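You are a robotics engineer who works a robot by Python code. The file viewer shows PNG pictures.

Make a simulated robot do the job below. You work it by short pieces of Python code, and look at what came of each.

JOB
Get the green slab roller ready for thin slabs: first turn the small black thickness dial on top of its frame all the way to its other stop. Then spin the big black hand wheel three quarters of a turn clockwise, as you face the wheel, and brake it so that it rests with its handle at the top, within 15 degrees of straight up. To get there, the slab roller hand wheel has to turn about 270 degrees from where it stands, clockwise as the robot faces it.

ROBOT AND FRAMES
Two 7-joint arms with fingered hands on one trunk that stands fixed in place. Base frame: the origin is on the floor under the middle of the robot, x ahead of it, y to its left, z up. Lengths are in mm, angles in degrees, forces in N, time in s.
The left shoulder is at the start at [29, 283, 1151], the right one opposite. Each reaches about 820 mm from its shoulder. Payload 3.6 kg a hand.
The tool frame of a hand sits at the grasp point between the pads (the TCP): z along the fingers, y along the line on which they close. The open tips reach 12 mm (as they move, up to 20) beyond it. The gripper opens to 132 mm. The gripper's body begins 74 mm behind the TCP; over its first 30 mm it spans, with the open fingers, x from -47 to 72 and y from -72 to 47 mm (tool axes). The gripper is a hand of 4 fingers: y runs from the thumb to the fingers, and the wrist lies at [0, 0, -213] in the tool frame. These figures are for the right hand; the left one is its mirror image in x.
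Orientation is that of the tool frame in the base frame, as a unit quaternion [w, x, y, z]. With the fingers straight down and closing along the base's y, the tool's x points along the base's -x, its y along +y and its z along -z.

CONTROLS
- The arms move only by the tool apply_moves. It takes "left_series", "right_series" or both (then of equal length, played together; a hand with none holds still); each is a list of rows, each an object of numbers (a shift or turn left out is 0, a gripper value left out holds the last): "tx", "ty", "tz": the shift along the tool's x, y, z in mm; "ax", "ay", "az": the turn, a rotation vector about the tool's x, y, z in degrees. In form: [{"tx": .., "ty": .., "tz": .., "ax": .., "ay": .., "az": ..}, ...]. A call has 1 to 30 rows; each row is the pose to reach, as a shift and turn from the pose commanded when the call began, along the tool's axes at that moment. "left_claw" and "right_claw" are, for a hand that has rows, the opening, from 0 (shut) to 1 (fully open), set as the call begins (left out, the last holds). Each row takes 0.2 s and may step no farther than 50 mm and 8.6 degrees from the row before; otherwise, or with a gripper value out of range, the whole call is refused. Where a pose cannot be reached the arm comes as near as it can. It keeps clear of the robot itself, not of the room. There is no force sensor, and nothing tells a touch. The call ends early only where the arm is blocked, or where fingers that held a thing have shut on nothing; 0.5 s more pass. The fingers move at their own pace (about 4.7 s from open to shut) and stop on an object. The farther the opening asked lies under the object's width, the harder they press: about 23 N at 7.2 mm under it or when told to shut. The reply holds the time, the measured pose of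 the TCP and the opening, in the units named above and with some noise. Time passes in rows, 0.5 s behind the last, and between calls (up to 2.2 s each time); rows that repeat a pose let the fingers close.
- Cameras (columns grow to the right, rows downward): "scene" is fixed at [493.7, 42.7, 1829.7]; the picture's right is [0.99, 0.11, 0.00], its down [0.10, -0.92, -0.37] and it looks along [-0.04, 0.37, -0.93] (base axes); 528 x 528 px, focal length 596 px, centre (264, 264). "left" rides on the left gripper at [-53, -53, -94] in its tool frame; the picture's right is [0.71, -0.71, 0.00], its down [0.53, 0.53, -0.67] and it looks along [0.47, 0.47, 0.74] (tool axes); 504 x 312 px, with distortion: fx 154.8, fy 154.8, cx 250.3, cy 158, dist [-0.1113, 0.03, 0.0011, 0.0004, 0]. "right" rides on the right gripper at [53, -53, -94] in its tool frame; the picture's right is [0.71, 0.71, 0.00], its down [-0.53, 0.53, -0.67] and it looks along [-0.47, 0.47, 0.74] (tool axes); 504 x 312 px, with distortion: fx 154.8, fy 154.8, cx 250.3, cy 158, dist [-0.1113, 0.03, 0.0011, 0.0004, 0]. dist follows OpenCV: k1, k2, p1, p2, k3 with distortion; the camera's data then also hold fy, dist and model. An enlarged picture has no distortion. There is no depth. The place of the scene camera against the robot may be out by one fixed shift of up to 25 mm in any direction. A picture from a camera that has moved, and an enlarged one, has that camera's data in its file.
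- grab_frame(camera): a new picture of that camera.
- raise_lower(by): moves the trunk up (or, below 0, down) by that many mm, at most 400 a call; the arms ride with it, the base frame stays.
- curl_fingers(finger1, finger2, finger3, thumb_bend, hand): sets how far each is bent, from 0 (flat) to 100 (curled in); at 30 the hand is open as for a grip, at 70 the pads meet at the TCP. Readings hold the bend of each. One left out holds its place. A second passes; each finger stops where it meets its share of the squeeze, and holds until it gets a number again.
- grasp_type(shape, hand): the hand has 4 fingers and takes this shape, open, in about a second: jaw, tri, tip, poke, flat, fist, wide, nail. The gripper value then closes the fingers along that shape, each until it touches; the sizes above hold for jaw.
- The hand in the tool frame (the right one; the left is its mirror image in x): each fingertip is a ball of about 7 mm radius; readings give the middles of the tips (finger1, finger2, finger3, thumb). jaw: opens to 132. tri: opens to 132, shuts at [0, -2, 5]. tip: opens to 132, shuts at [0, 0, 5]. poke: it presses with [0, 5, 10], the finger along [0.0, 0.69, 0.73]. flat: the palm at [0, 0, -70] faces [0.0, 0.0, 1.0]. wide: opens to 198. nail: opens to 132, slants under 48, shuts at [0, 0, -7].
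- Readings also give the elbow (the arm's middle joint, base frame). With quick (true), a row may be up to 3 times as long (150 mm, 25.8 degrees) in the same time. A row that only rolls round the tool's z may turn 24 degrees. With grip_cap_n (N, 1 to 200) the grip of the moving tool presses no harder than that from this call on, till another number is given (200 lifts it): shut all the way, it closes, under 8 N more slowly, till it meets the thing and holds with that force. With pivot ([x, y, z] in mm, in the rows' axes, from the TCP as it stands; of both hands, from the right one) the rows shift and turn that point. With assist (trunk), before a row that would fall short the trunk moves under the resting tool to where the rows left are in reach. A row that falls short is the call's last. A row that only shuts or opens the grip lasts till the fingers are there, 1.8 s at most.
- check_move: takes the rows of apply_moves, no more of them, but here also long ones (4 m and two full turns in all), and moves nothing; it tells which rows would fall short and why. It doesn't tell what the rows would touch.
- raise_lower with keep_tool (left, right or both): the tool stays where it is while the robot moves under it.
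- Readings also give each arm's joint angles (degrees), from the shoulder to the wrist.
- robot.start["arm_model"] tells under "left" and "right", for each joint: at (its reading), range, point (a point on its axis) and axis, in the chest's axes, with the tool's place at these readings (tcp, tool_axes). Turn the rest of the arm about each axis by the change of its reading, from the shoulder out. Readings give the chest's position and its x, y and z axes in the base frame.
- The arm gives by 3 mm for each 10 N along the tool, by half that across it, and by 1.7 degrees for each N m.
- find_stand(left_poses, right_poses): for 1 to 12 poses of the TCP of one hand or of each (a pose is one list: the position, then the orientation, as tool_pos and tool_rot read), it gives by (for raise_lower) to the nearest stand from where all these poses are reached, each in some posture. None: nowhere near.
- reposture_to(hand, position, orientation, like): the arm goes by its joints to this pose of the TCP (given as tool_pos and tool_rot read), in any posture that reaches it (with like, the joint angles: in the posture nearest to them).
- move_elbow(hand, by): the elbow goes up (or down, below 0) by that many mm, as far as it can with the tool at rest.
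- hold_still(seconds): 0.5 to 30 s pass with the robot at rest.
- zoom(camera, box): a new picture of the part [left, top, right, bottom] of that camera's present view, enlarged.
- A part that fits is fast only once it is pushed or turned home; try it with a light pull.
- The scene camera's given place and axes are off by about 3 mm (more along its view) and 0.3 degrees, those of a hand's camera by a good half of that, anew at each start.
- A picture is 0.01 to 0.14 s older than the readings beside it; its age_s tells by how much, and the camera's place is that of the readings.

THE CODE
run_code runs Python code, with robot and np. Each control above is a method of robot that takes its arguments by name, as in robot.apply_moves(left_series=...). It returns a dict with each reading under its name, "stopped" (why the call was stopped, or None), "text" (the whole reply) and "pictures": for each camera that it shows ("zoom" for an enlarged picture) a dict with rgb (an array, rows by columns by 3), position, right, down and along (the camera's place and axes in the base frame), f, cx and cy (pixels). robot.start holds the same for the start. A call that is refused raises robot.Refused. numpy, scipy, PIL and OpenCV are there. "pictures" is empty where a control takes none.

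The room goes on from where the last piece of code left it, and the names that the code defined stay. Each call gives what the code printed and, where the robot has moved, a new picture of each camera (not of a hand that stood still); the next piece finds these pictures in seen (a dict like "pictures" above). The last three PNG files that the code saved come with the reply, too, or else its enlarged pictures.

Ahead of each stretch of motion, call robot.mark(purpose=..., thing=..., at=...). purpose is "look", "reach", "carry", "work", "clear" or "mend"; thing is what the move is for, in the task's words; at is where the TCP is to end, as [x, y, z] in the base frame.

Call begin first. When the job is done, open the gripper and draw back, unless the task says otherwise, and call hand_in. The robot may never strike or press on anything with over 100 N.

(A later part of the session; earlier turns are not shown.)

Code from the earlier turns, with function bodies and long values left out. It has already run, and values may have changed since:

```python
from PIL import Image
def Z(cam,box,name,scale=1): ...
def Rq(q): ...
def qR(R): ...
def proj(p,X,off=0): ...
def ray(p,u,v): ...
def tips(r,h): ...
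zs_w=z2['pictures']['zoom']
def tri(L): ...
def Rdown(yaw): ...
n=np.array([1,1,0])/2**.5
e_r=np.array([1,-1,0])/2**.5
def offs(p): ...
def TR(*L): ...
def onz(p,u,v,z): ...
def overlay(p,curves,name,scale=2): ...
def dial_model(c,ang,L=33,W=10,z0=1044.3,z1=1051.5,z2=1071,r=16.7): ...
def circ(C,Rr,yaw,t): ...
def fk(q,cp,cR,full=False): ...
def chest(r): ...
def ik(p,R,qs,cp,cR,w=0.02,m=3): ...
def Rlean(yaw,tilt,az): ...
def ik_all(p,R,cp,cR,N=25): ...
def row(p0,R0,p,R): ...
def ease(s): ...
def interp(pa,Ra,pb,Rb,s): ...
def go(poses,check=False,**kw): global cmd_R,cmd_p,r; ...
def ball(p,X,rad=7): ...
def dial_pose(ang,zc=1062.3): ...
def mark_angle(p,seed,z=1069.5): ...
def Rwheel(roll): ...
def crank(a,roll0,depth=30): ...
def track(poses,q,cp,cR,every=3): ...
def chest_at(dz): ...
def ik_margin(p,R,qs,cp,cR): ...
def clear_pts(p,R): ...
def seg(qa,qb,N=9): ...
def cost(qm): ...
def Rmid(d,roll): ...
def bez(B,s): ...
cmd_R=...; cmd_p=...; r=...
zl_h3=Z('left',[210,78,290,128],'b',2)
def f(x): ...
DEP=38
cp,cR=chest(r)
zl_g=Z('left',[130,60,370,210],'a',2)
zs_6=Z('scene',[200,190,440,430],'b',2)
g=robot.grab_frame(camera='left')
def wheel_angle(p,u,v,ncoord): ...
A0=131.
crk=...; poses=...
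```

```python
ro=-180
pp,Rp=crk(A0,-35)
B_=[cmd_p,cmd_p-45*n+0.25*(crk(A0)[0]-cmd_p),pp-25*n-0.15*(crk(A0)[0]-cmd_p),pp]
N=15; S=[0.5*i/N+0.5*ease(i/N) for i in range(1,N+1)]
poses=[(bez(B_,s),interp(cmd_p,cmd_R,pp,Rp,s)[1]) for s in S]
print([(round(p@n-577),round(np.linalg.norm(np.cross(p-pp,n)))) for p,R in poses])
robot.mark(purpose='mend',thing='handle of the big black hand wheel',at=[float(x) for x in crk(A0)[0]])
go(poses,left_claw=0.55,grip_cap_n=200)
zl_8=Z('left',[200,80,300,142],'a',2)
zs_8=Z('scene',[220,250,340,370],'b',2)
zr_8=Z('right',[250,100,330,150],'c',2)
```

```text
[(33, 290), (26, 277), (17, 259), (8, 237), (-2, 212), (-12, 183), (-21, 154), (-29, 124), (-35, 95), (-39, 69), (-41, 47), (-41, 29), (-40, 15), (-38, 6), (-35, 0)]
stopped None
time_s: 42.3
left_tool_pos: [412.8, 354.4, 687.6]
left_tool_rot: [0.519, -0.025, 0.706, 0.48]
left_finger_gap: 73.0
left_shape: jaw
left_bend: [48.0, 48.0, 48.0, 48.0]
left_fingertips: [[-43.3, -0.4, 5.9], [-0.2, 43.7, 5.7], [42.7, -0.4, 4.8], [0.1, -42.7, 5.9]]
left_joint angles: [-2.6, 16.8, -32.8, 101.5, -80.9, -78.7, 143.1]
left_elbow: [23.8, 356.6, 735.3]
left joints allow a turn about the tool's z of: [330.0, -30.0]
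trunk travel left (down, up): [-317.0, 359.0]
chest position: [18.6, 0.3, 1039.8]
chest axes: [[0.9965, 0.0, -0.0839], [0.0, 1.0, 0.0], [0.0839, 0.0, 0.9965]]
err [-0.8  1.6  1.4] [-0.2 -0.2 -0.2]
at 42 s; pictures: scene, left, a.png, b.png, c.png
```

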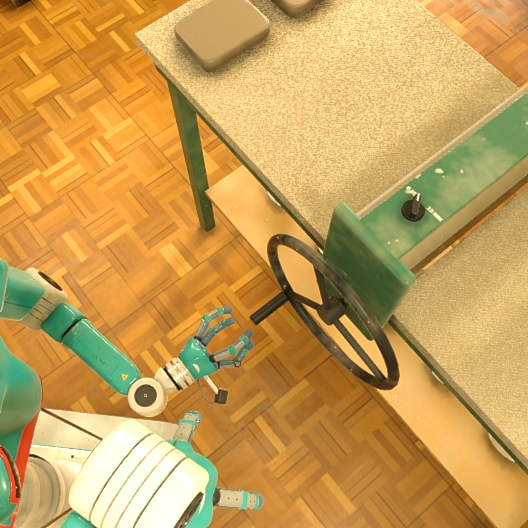

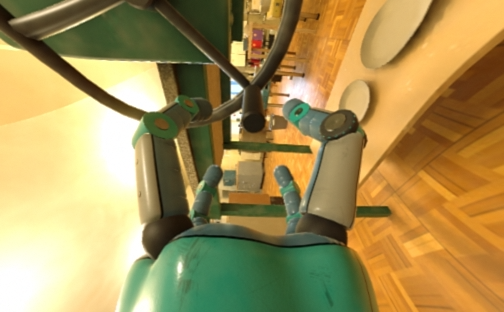

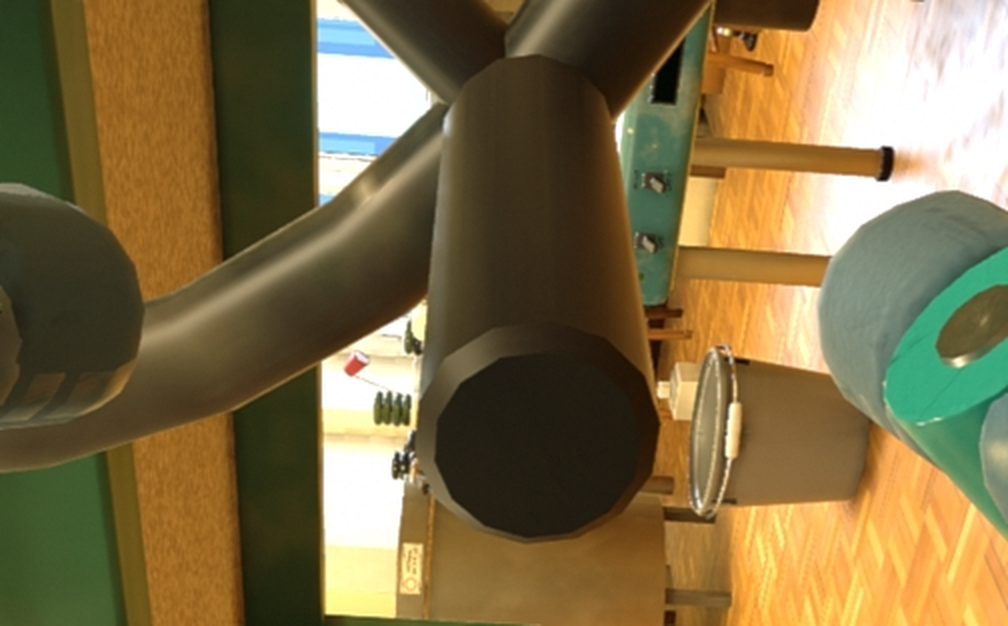

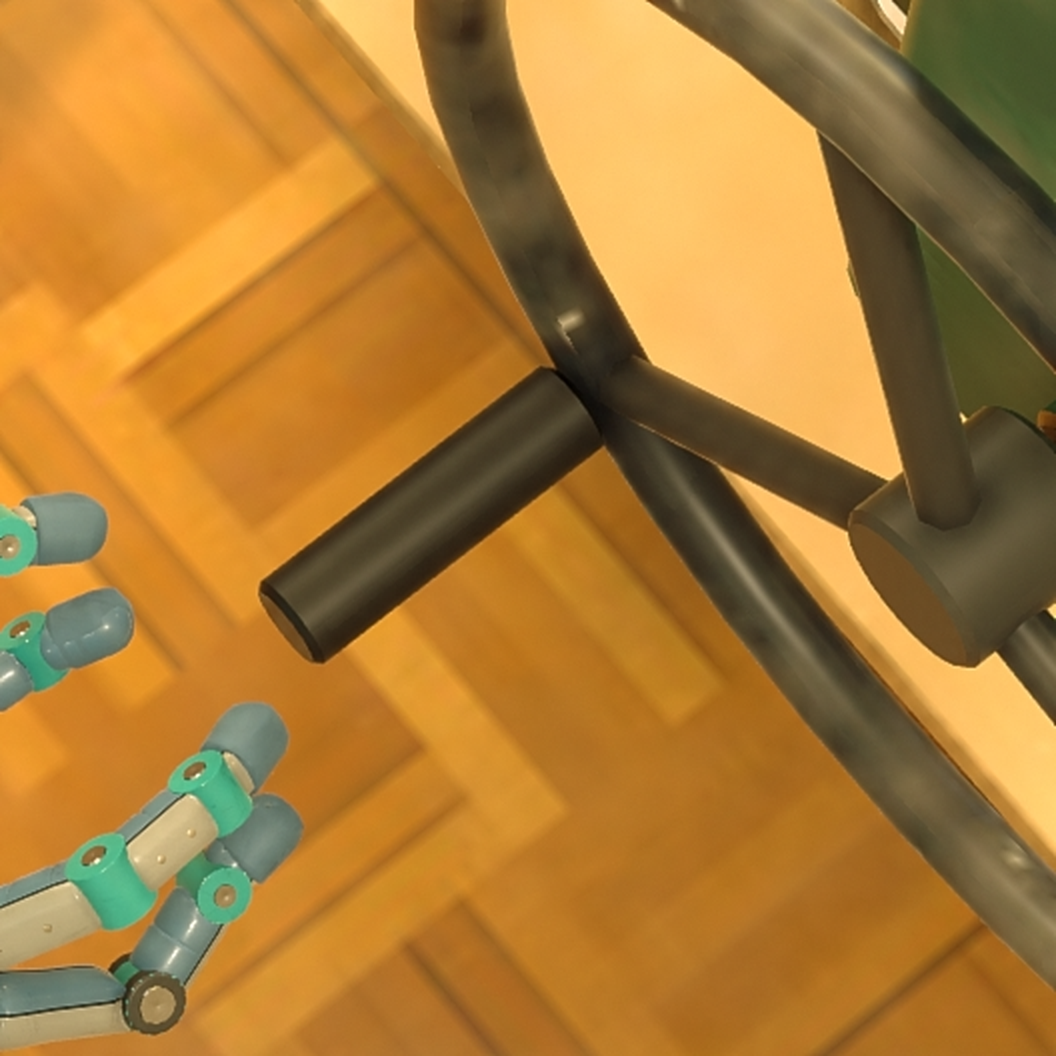

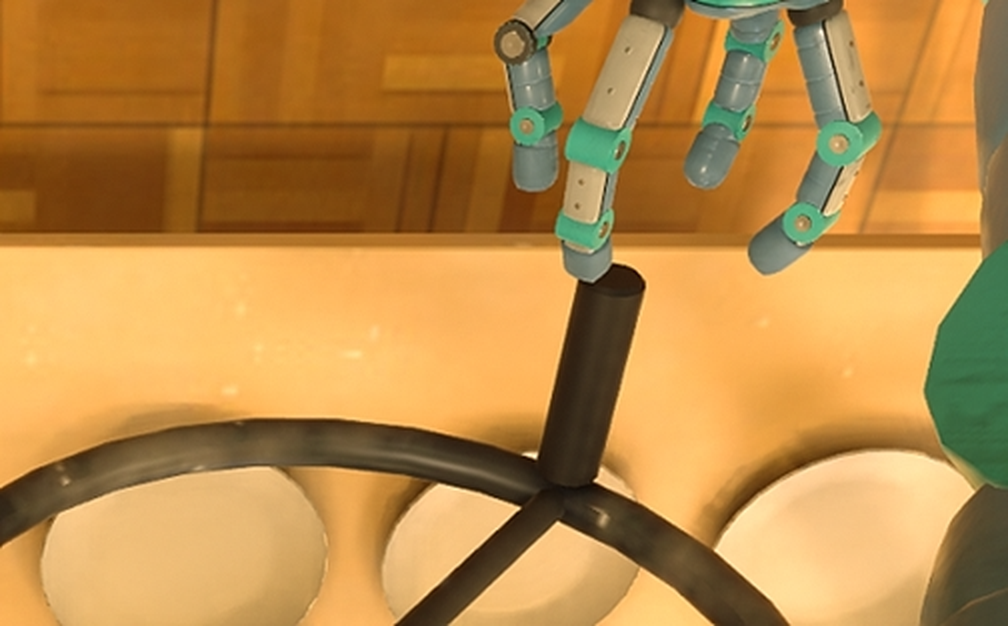

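```python
X,e=TR((zl_8,538/2,446/2),(zl_8,538/2,446/2),(zs_8,287/2,625/2),(zr_8,615/2,280/2)); print(X,e,X@n,X@e_r)
a=X@e_r-147.9;b=807-X[2]; print(np.degrees(np.arctan2(b,a)),np.hypot(a,b))
print(wheel_angle(zl_8,538/2,446/2,577),wheel_angle(zs_8,287/2,625/2,577),wheel_angle(zr_8,615/2,280/2,577))
print(wheel_angle(zl_h3,505/2,483/2,577),wheel_angle(zs_w,261,514,577))
```

```text
[440.26992576 375.59643006 684.55477834] [0.8, 0.8, 1.2, 0.6] 576.9046327465546 45.73106737331899
129.84179680174486 159.4720135402974
(129.5, 159.0) (129.1, 165.2) (130.0, 159.5)
(359.9, 159.7) (356.7, 160.3)
at 42 s; pictures: none, as the robot has not moved
```

```python
A0=129.7
p,R=crk(A0); pa,Ra=cmd_p.copy(),cmd_R.copy()
poses=[interp(pa,Ra,p,R,ease(i/7)) for i in range(1,8)]+[(p,R)]*3
robot.mark(purpose='mend',thing='handle of the big black hand wheel',at=[float(x) for x in p])
go(poses,left_claw=0.0)
zl_9=Z('left',[170,80,330,180],'a',2)
zs_9=Z('scene',[220,250,340,370],'b',2)
```

```text
stopped None
time_s: 44.7
left_tool_pos: [466.1, 401.7, 683.9]
left_tool_rot: [0.523, -0.032, 0.706, 0.477]
left_finger_gap: 19.3
left_shape: jaw
left_bend: [64.0, 65.0, 63.0, 63.0]
left_fingertips: [[-16.4, 0.0, 6.2], [0.3, 14.8, 5.3], [17.5, -0.2, 5.6], [0.8, -18.9, 6.3]]
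left_joint angles: [4.0, 20.5, -27.3, 94.5, -74.2, -73.5, 146.4]
left_elbow: [61.3, 377.9, 742.6]
left joints allow a turn about the tool's z of: [350.0, -20.0]
trunk travel left (down, up): [-317.0, 359.0]
chest position: [18.7, 0.3, 1039.4]
chest axes: [[0.9964, 0.0, -0.0842], [0.0, 1.0, 0.0], [0.0842, 0.0, 0.9964]]
err [-1.1 -0.8  0. ] [ 0.1 -0.  -0. ]
at 45 s; pictures: scene, left, a.png, b.png
```

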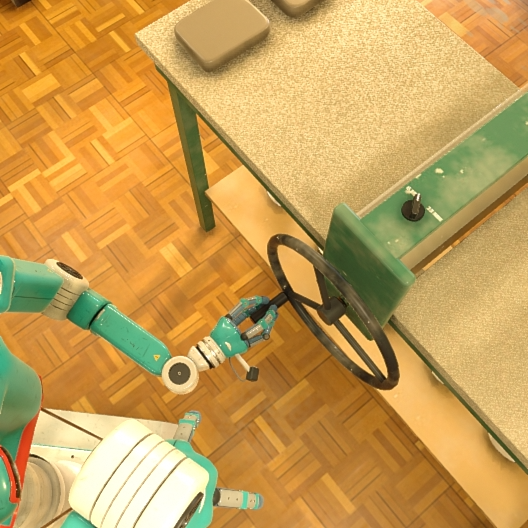

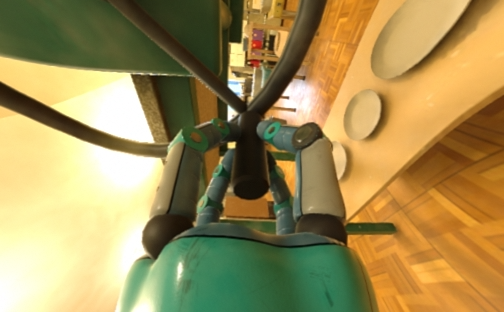

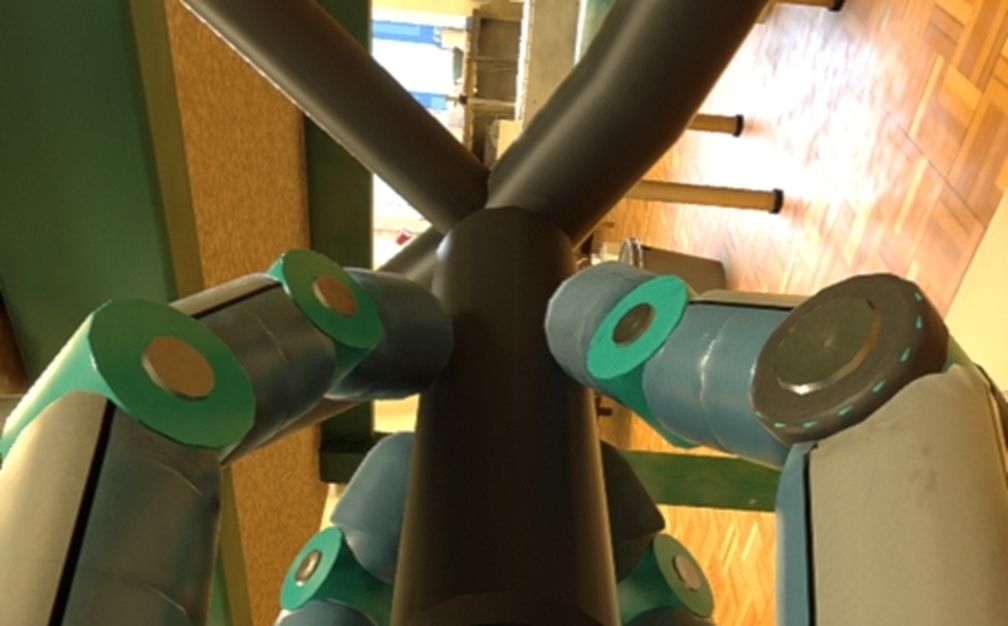

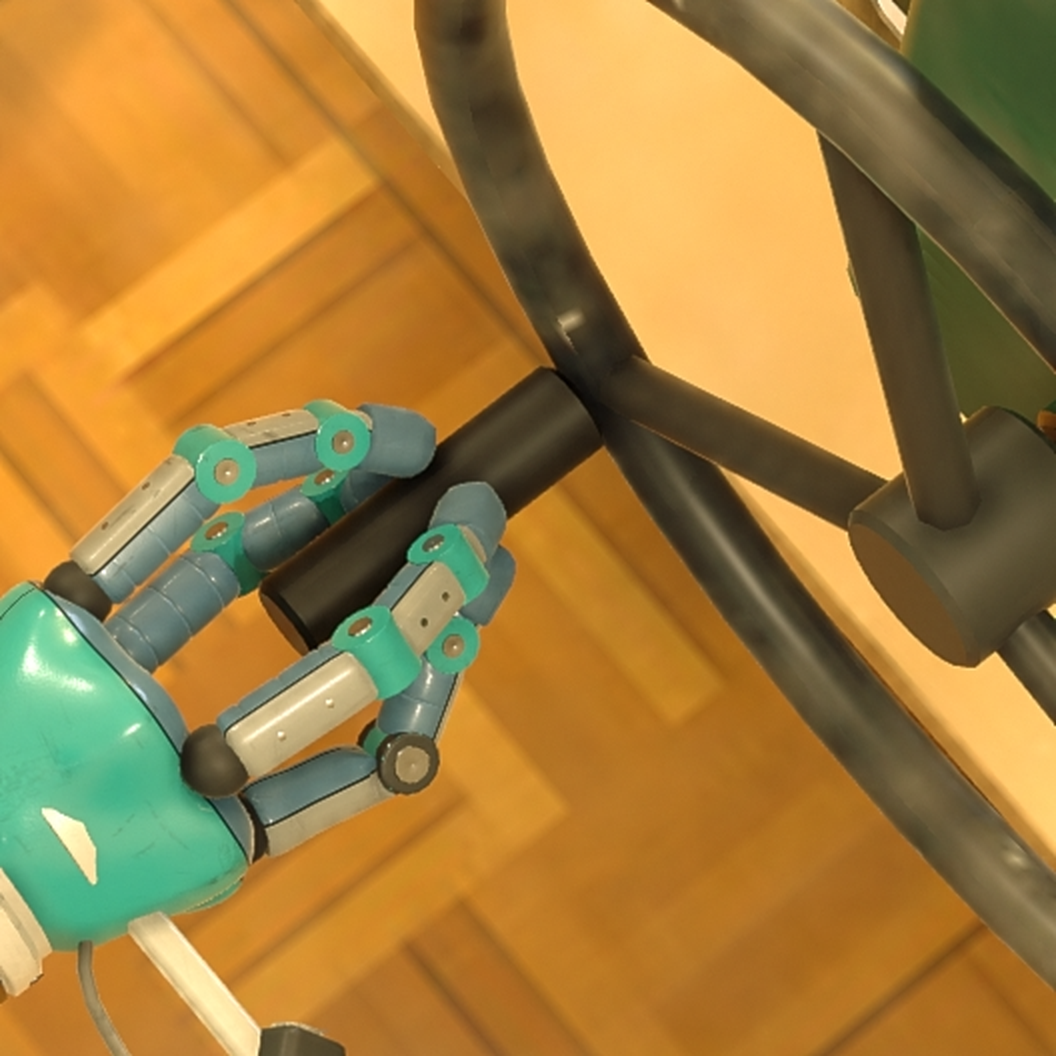

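```python
N=29; poses=[crk(A0+(270-A0)*ease(i/N)) for i in range(1,N+1)]
ck=robot.check_move(left_series=[row(cmd_p,cmd_R,p,R) for p,R in poses])['text']; print(ck)
if ck.startswith('every row'):
    robot.mark(purpose='work',thing='big black hand wheel',at=[float(x) for x in poses[-1][0]])
    go(poses)
    zl_10=Z('left',[170,80,330,180],'a',2)
    zs_10=Z('scene',[200,190,440,430],'b',2)
```

```text
every row is in reach
left fingertips at the last pose, as now bent (base frame): [[544.0, 335.0, 951.0], [554.0, 324.0, 967.0], [544.0, 335.0, 984.0], [530.0, 348.0, 967.0]]
stopped None
time_s: 51.0
left_tool_pos: [538.2, 332.6, 965.4]
left_tool_rot: [-0.273, 0.655, 0.275, 0.649]
left_finger_gap: 19.2
left_shape: jaw
left_bend: [64.0, 67.0, 66.0, 63.0]
left_fingertips: [[-16.4, 0.0, 6.2], [-0.5, 13.3, 4.1], [14.0, -0.2, 4.4], [0.4, -18.3, 4.8]]
left_joint angles: [37.2, 23.7, -26.8, 117.8, -51.3, -100.4, -38.1]
left_elbow: [239.7, 370.9, 811.2]
left joints allow a turn about the tool's z of: [150.0, -180.0]
trunk travel left (down, up): [-317.0, 359.0]
chest position: [19.4, 0.8, 1039.9]
chest axes: [[0.9965, -0.0001, -0.084], [0.0, 1.0, -0.0009], [0.084, 0.0009, 0.9965]]
err [-1.2  2.4 -1.6] [-0.3  0.4  0.6]
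at 51 s; pictures: scene, left, a.png, b.png
```

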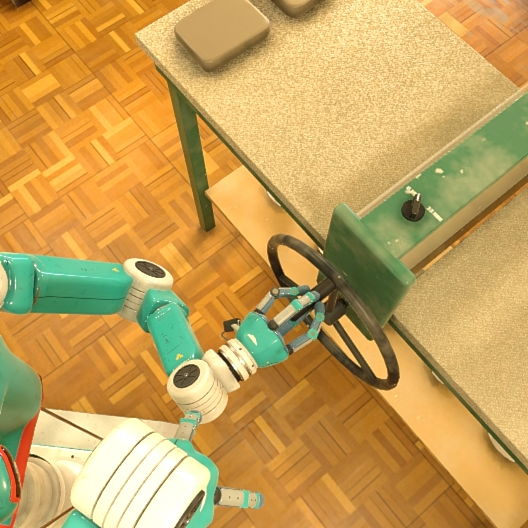

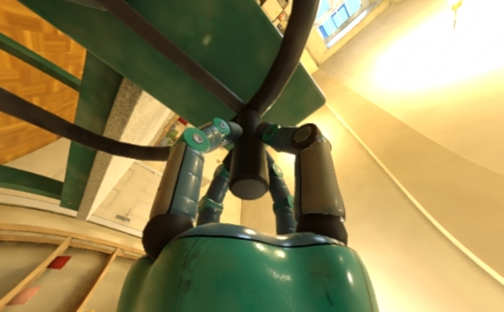

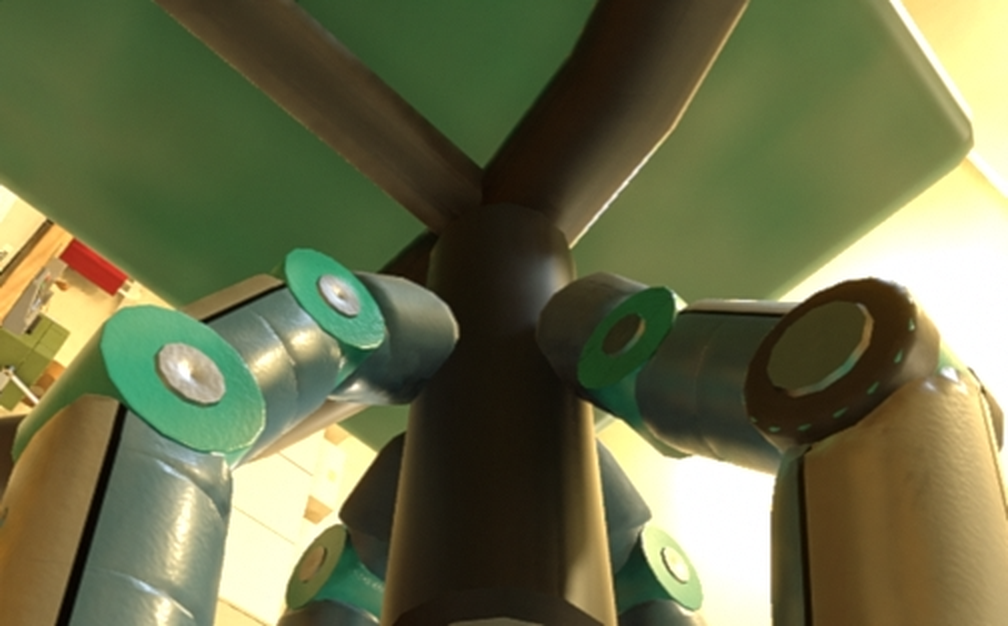

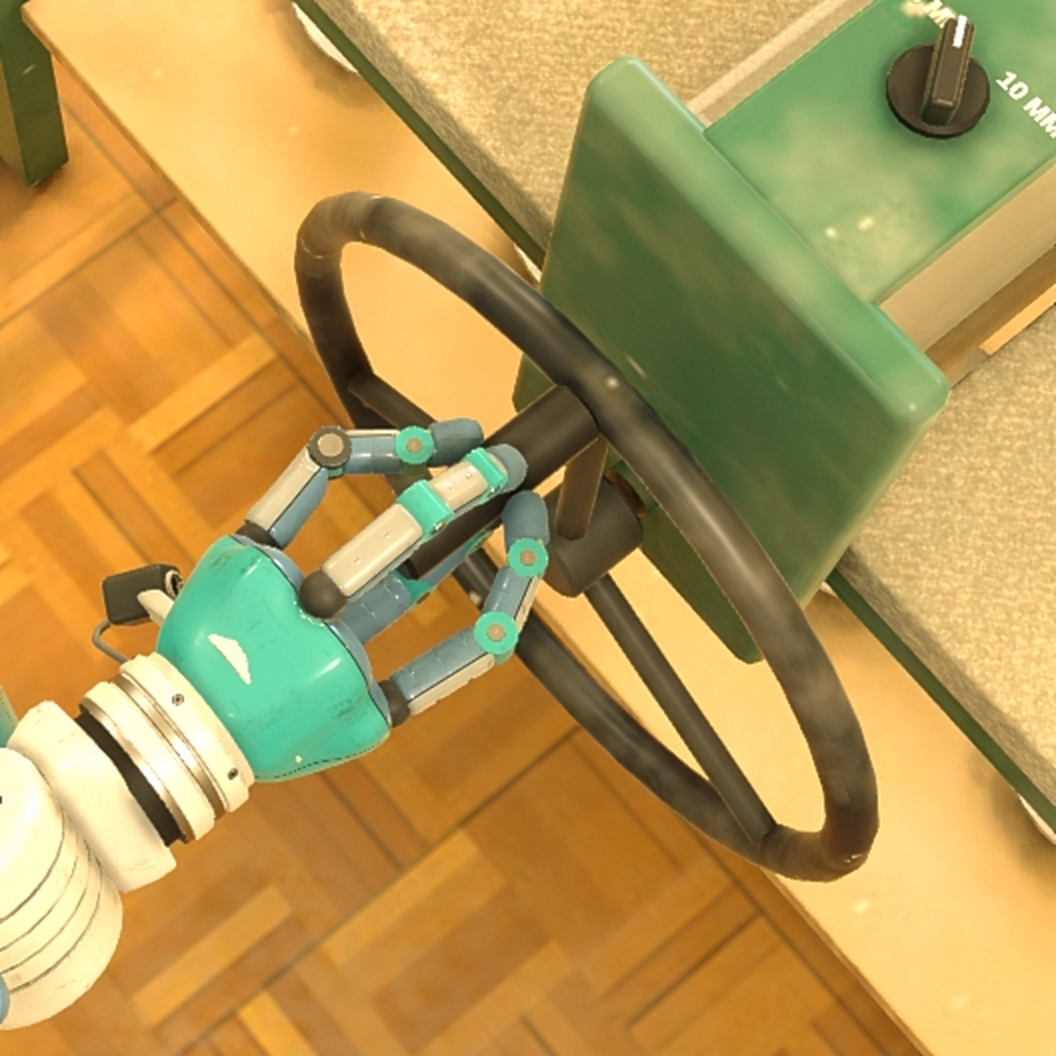

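```python
p,R=crk(270,-65); pa=cmd_p.copy()
poses=[(pa,R)]*4+[(pa+(p-pa)*ease(i/10),R) for i in range(1,11)]
ck=robot.check_move(left_series=[row(cmd_p,cmd_R,p_,R_) for p_,R_ in poses])['text']; print(ck)
if ck.startswith('every row'):
    robot.mark(purpose='clear',thing='big black hand wheel',at=[float(x) for x in p])
    go(poses,left_claw=0.7)
    zl_11=Z('left',[200,70,300,132],'a',2)
    zs_11=Z('scene',[200,190,440,430],'b',2)
```

```text
every row is in reach
left fingertips at the last pose, as now bent (base frame): [[471.0, 262.0, 951.0], [479.0, 251.0, 967.0], [470.0, 261.0, 981.0], [457.0, 274.0, 967.0]]
stopped None
time_s: 55.5
left_tool_pos: [465.3, 259.1, 966.8]
left_tool_rot: [-0.27, 0.654, 0.27, 0.653]
left_finger_gap: 90.0
left_shape: jaw
left_bend: [42.0, 42.0, 42.0, 43.0]
left_fingertips: [[-51.7, 0.0, 5.5], [0.5, 52.5, 4.5], [52.7, 0.0, 6.3], [0.6, -52.5, 5.0]]
left_joint angles: [28.7, 2.7, -30.9, 125.6, -74.3, -96.6, -51.5]
left_elbow: [189.5, 270.6, 761.2]
left joints allow a turn about the tool's z of: [120.0, -100.0]
trunk travel left (down, up): [-317.0, 359.0]
chest position: [18.6, -0.9, 1039.1]
chest axes: [[0.9964, 0.0, -0.0845], [0.0, 1.0, 0.0], [0.0845, 0.0001, 0.9964]]
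err [-1.3  1.7 -0.2] [-0.   0.1 -0.1]
at 55 s; pictures: scene, left, a.png, b.png
```

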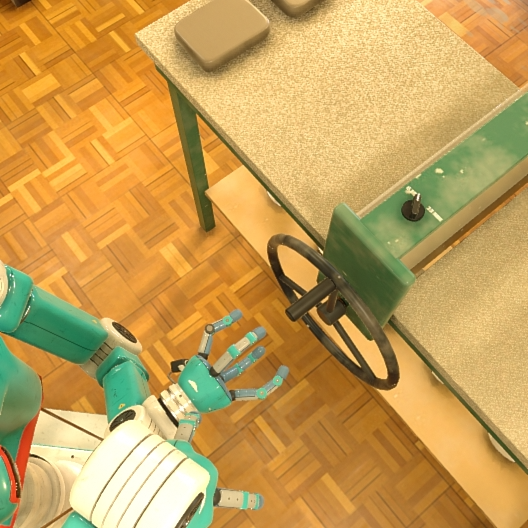

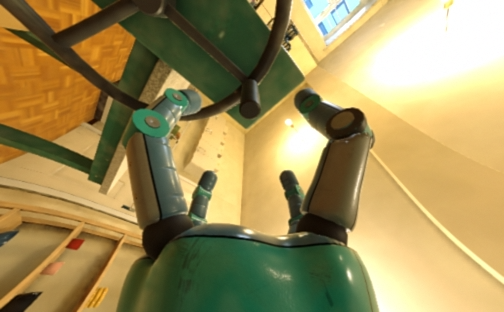

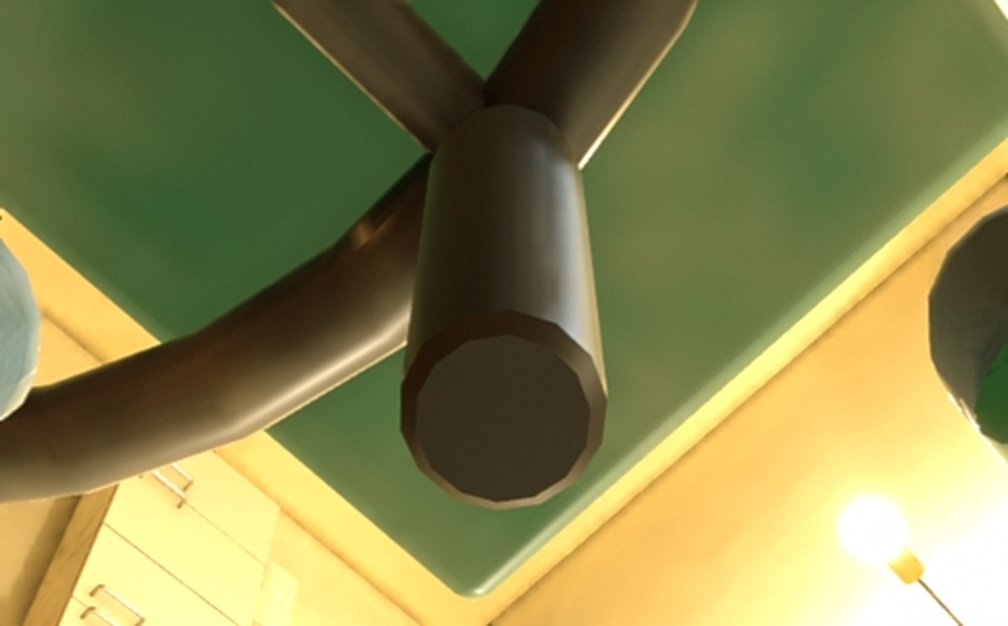

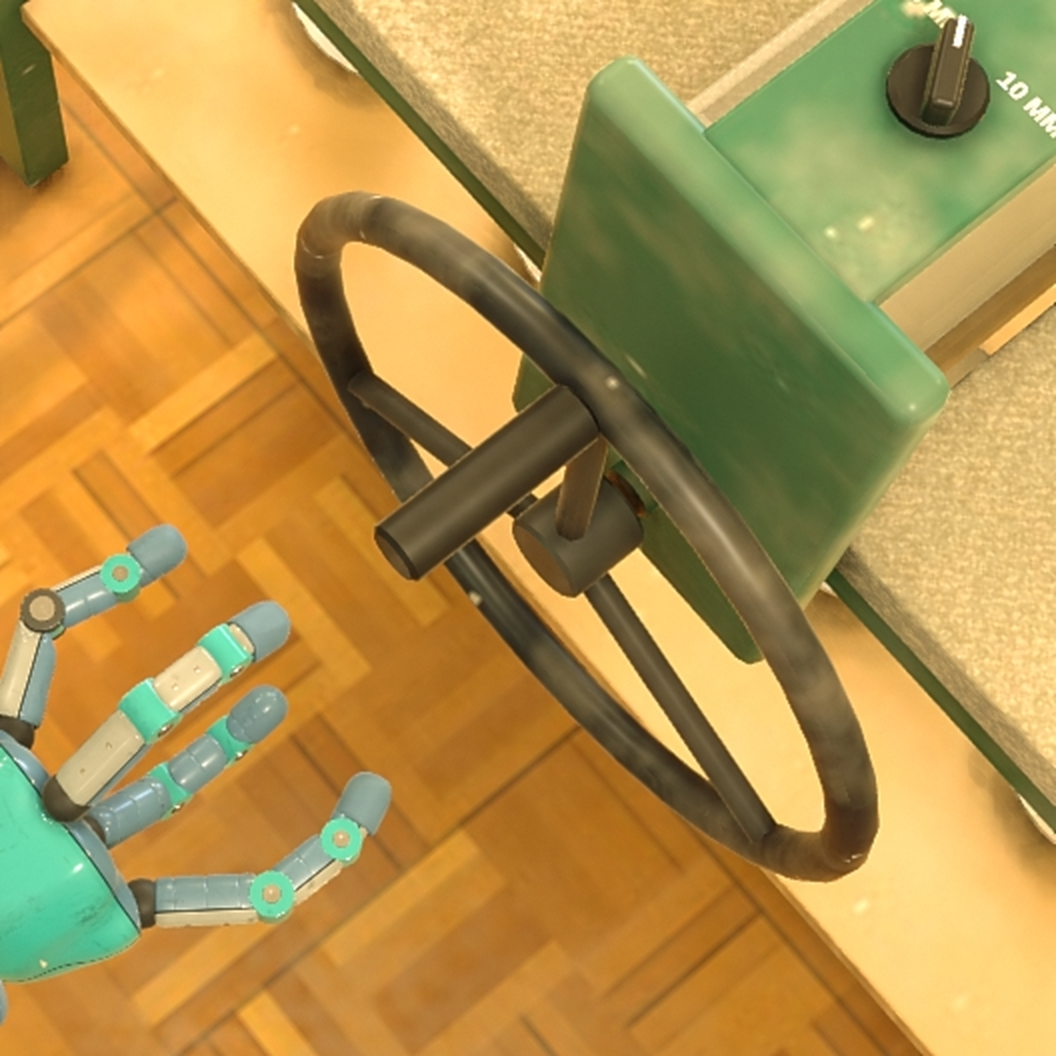

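```python
print(wheel_angle(zl_11,503/2,418/2,577),wheel_angle(zs_11,393/2,556/2,577))
zs_12=Z('scene',[380,170,468,258],'a',1); print(mark_angle(zs_12,(229,162),1071))
```

```text
(269.5, 157.9) (267.3, 153.9)
(80.2, array([671.7, 470.5]), 399)
at 55 s; pictures: a.png
```

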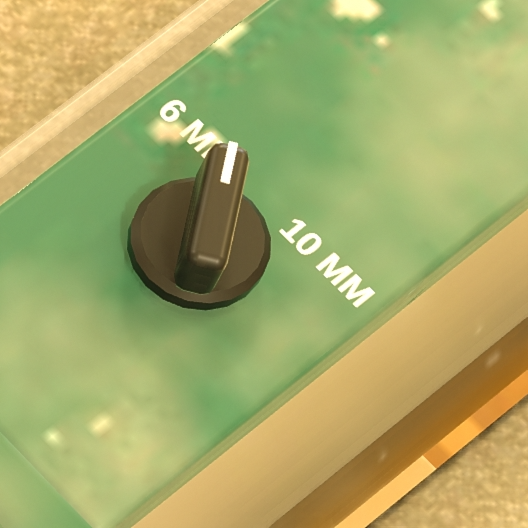

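Request:
hand_in()

```text
Handed in.
```

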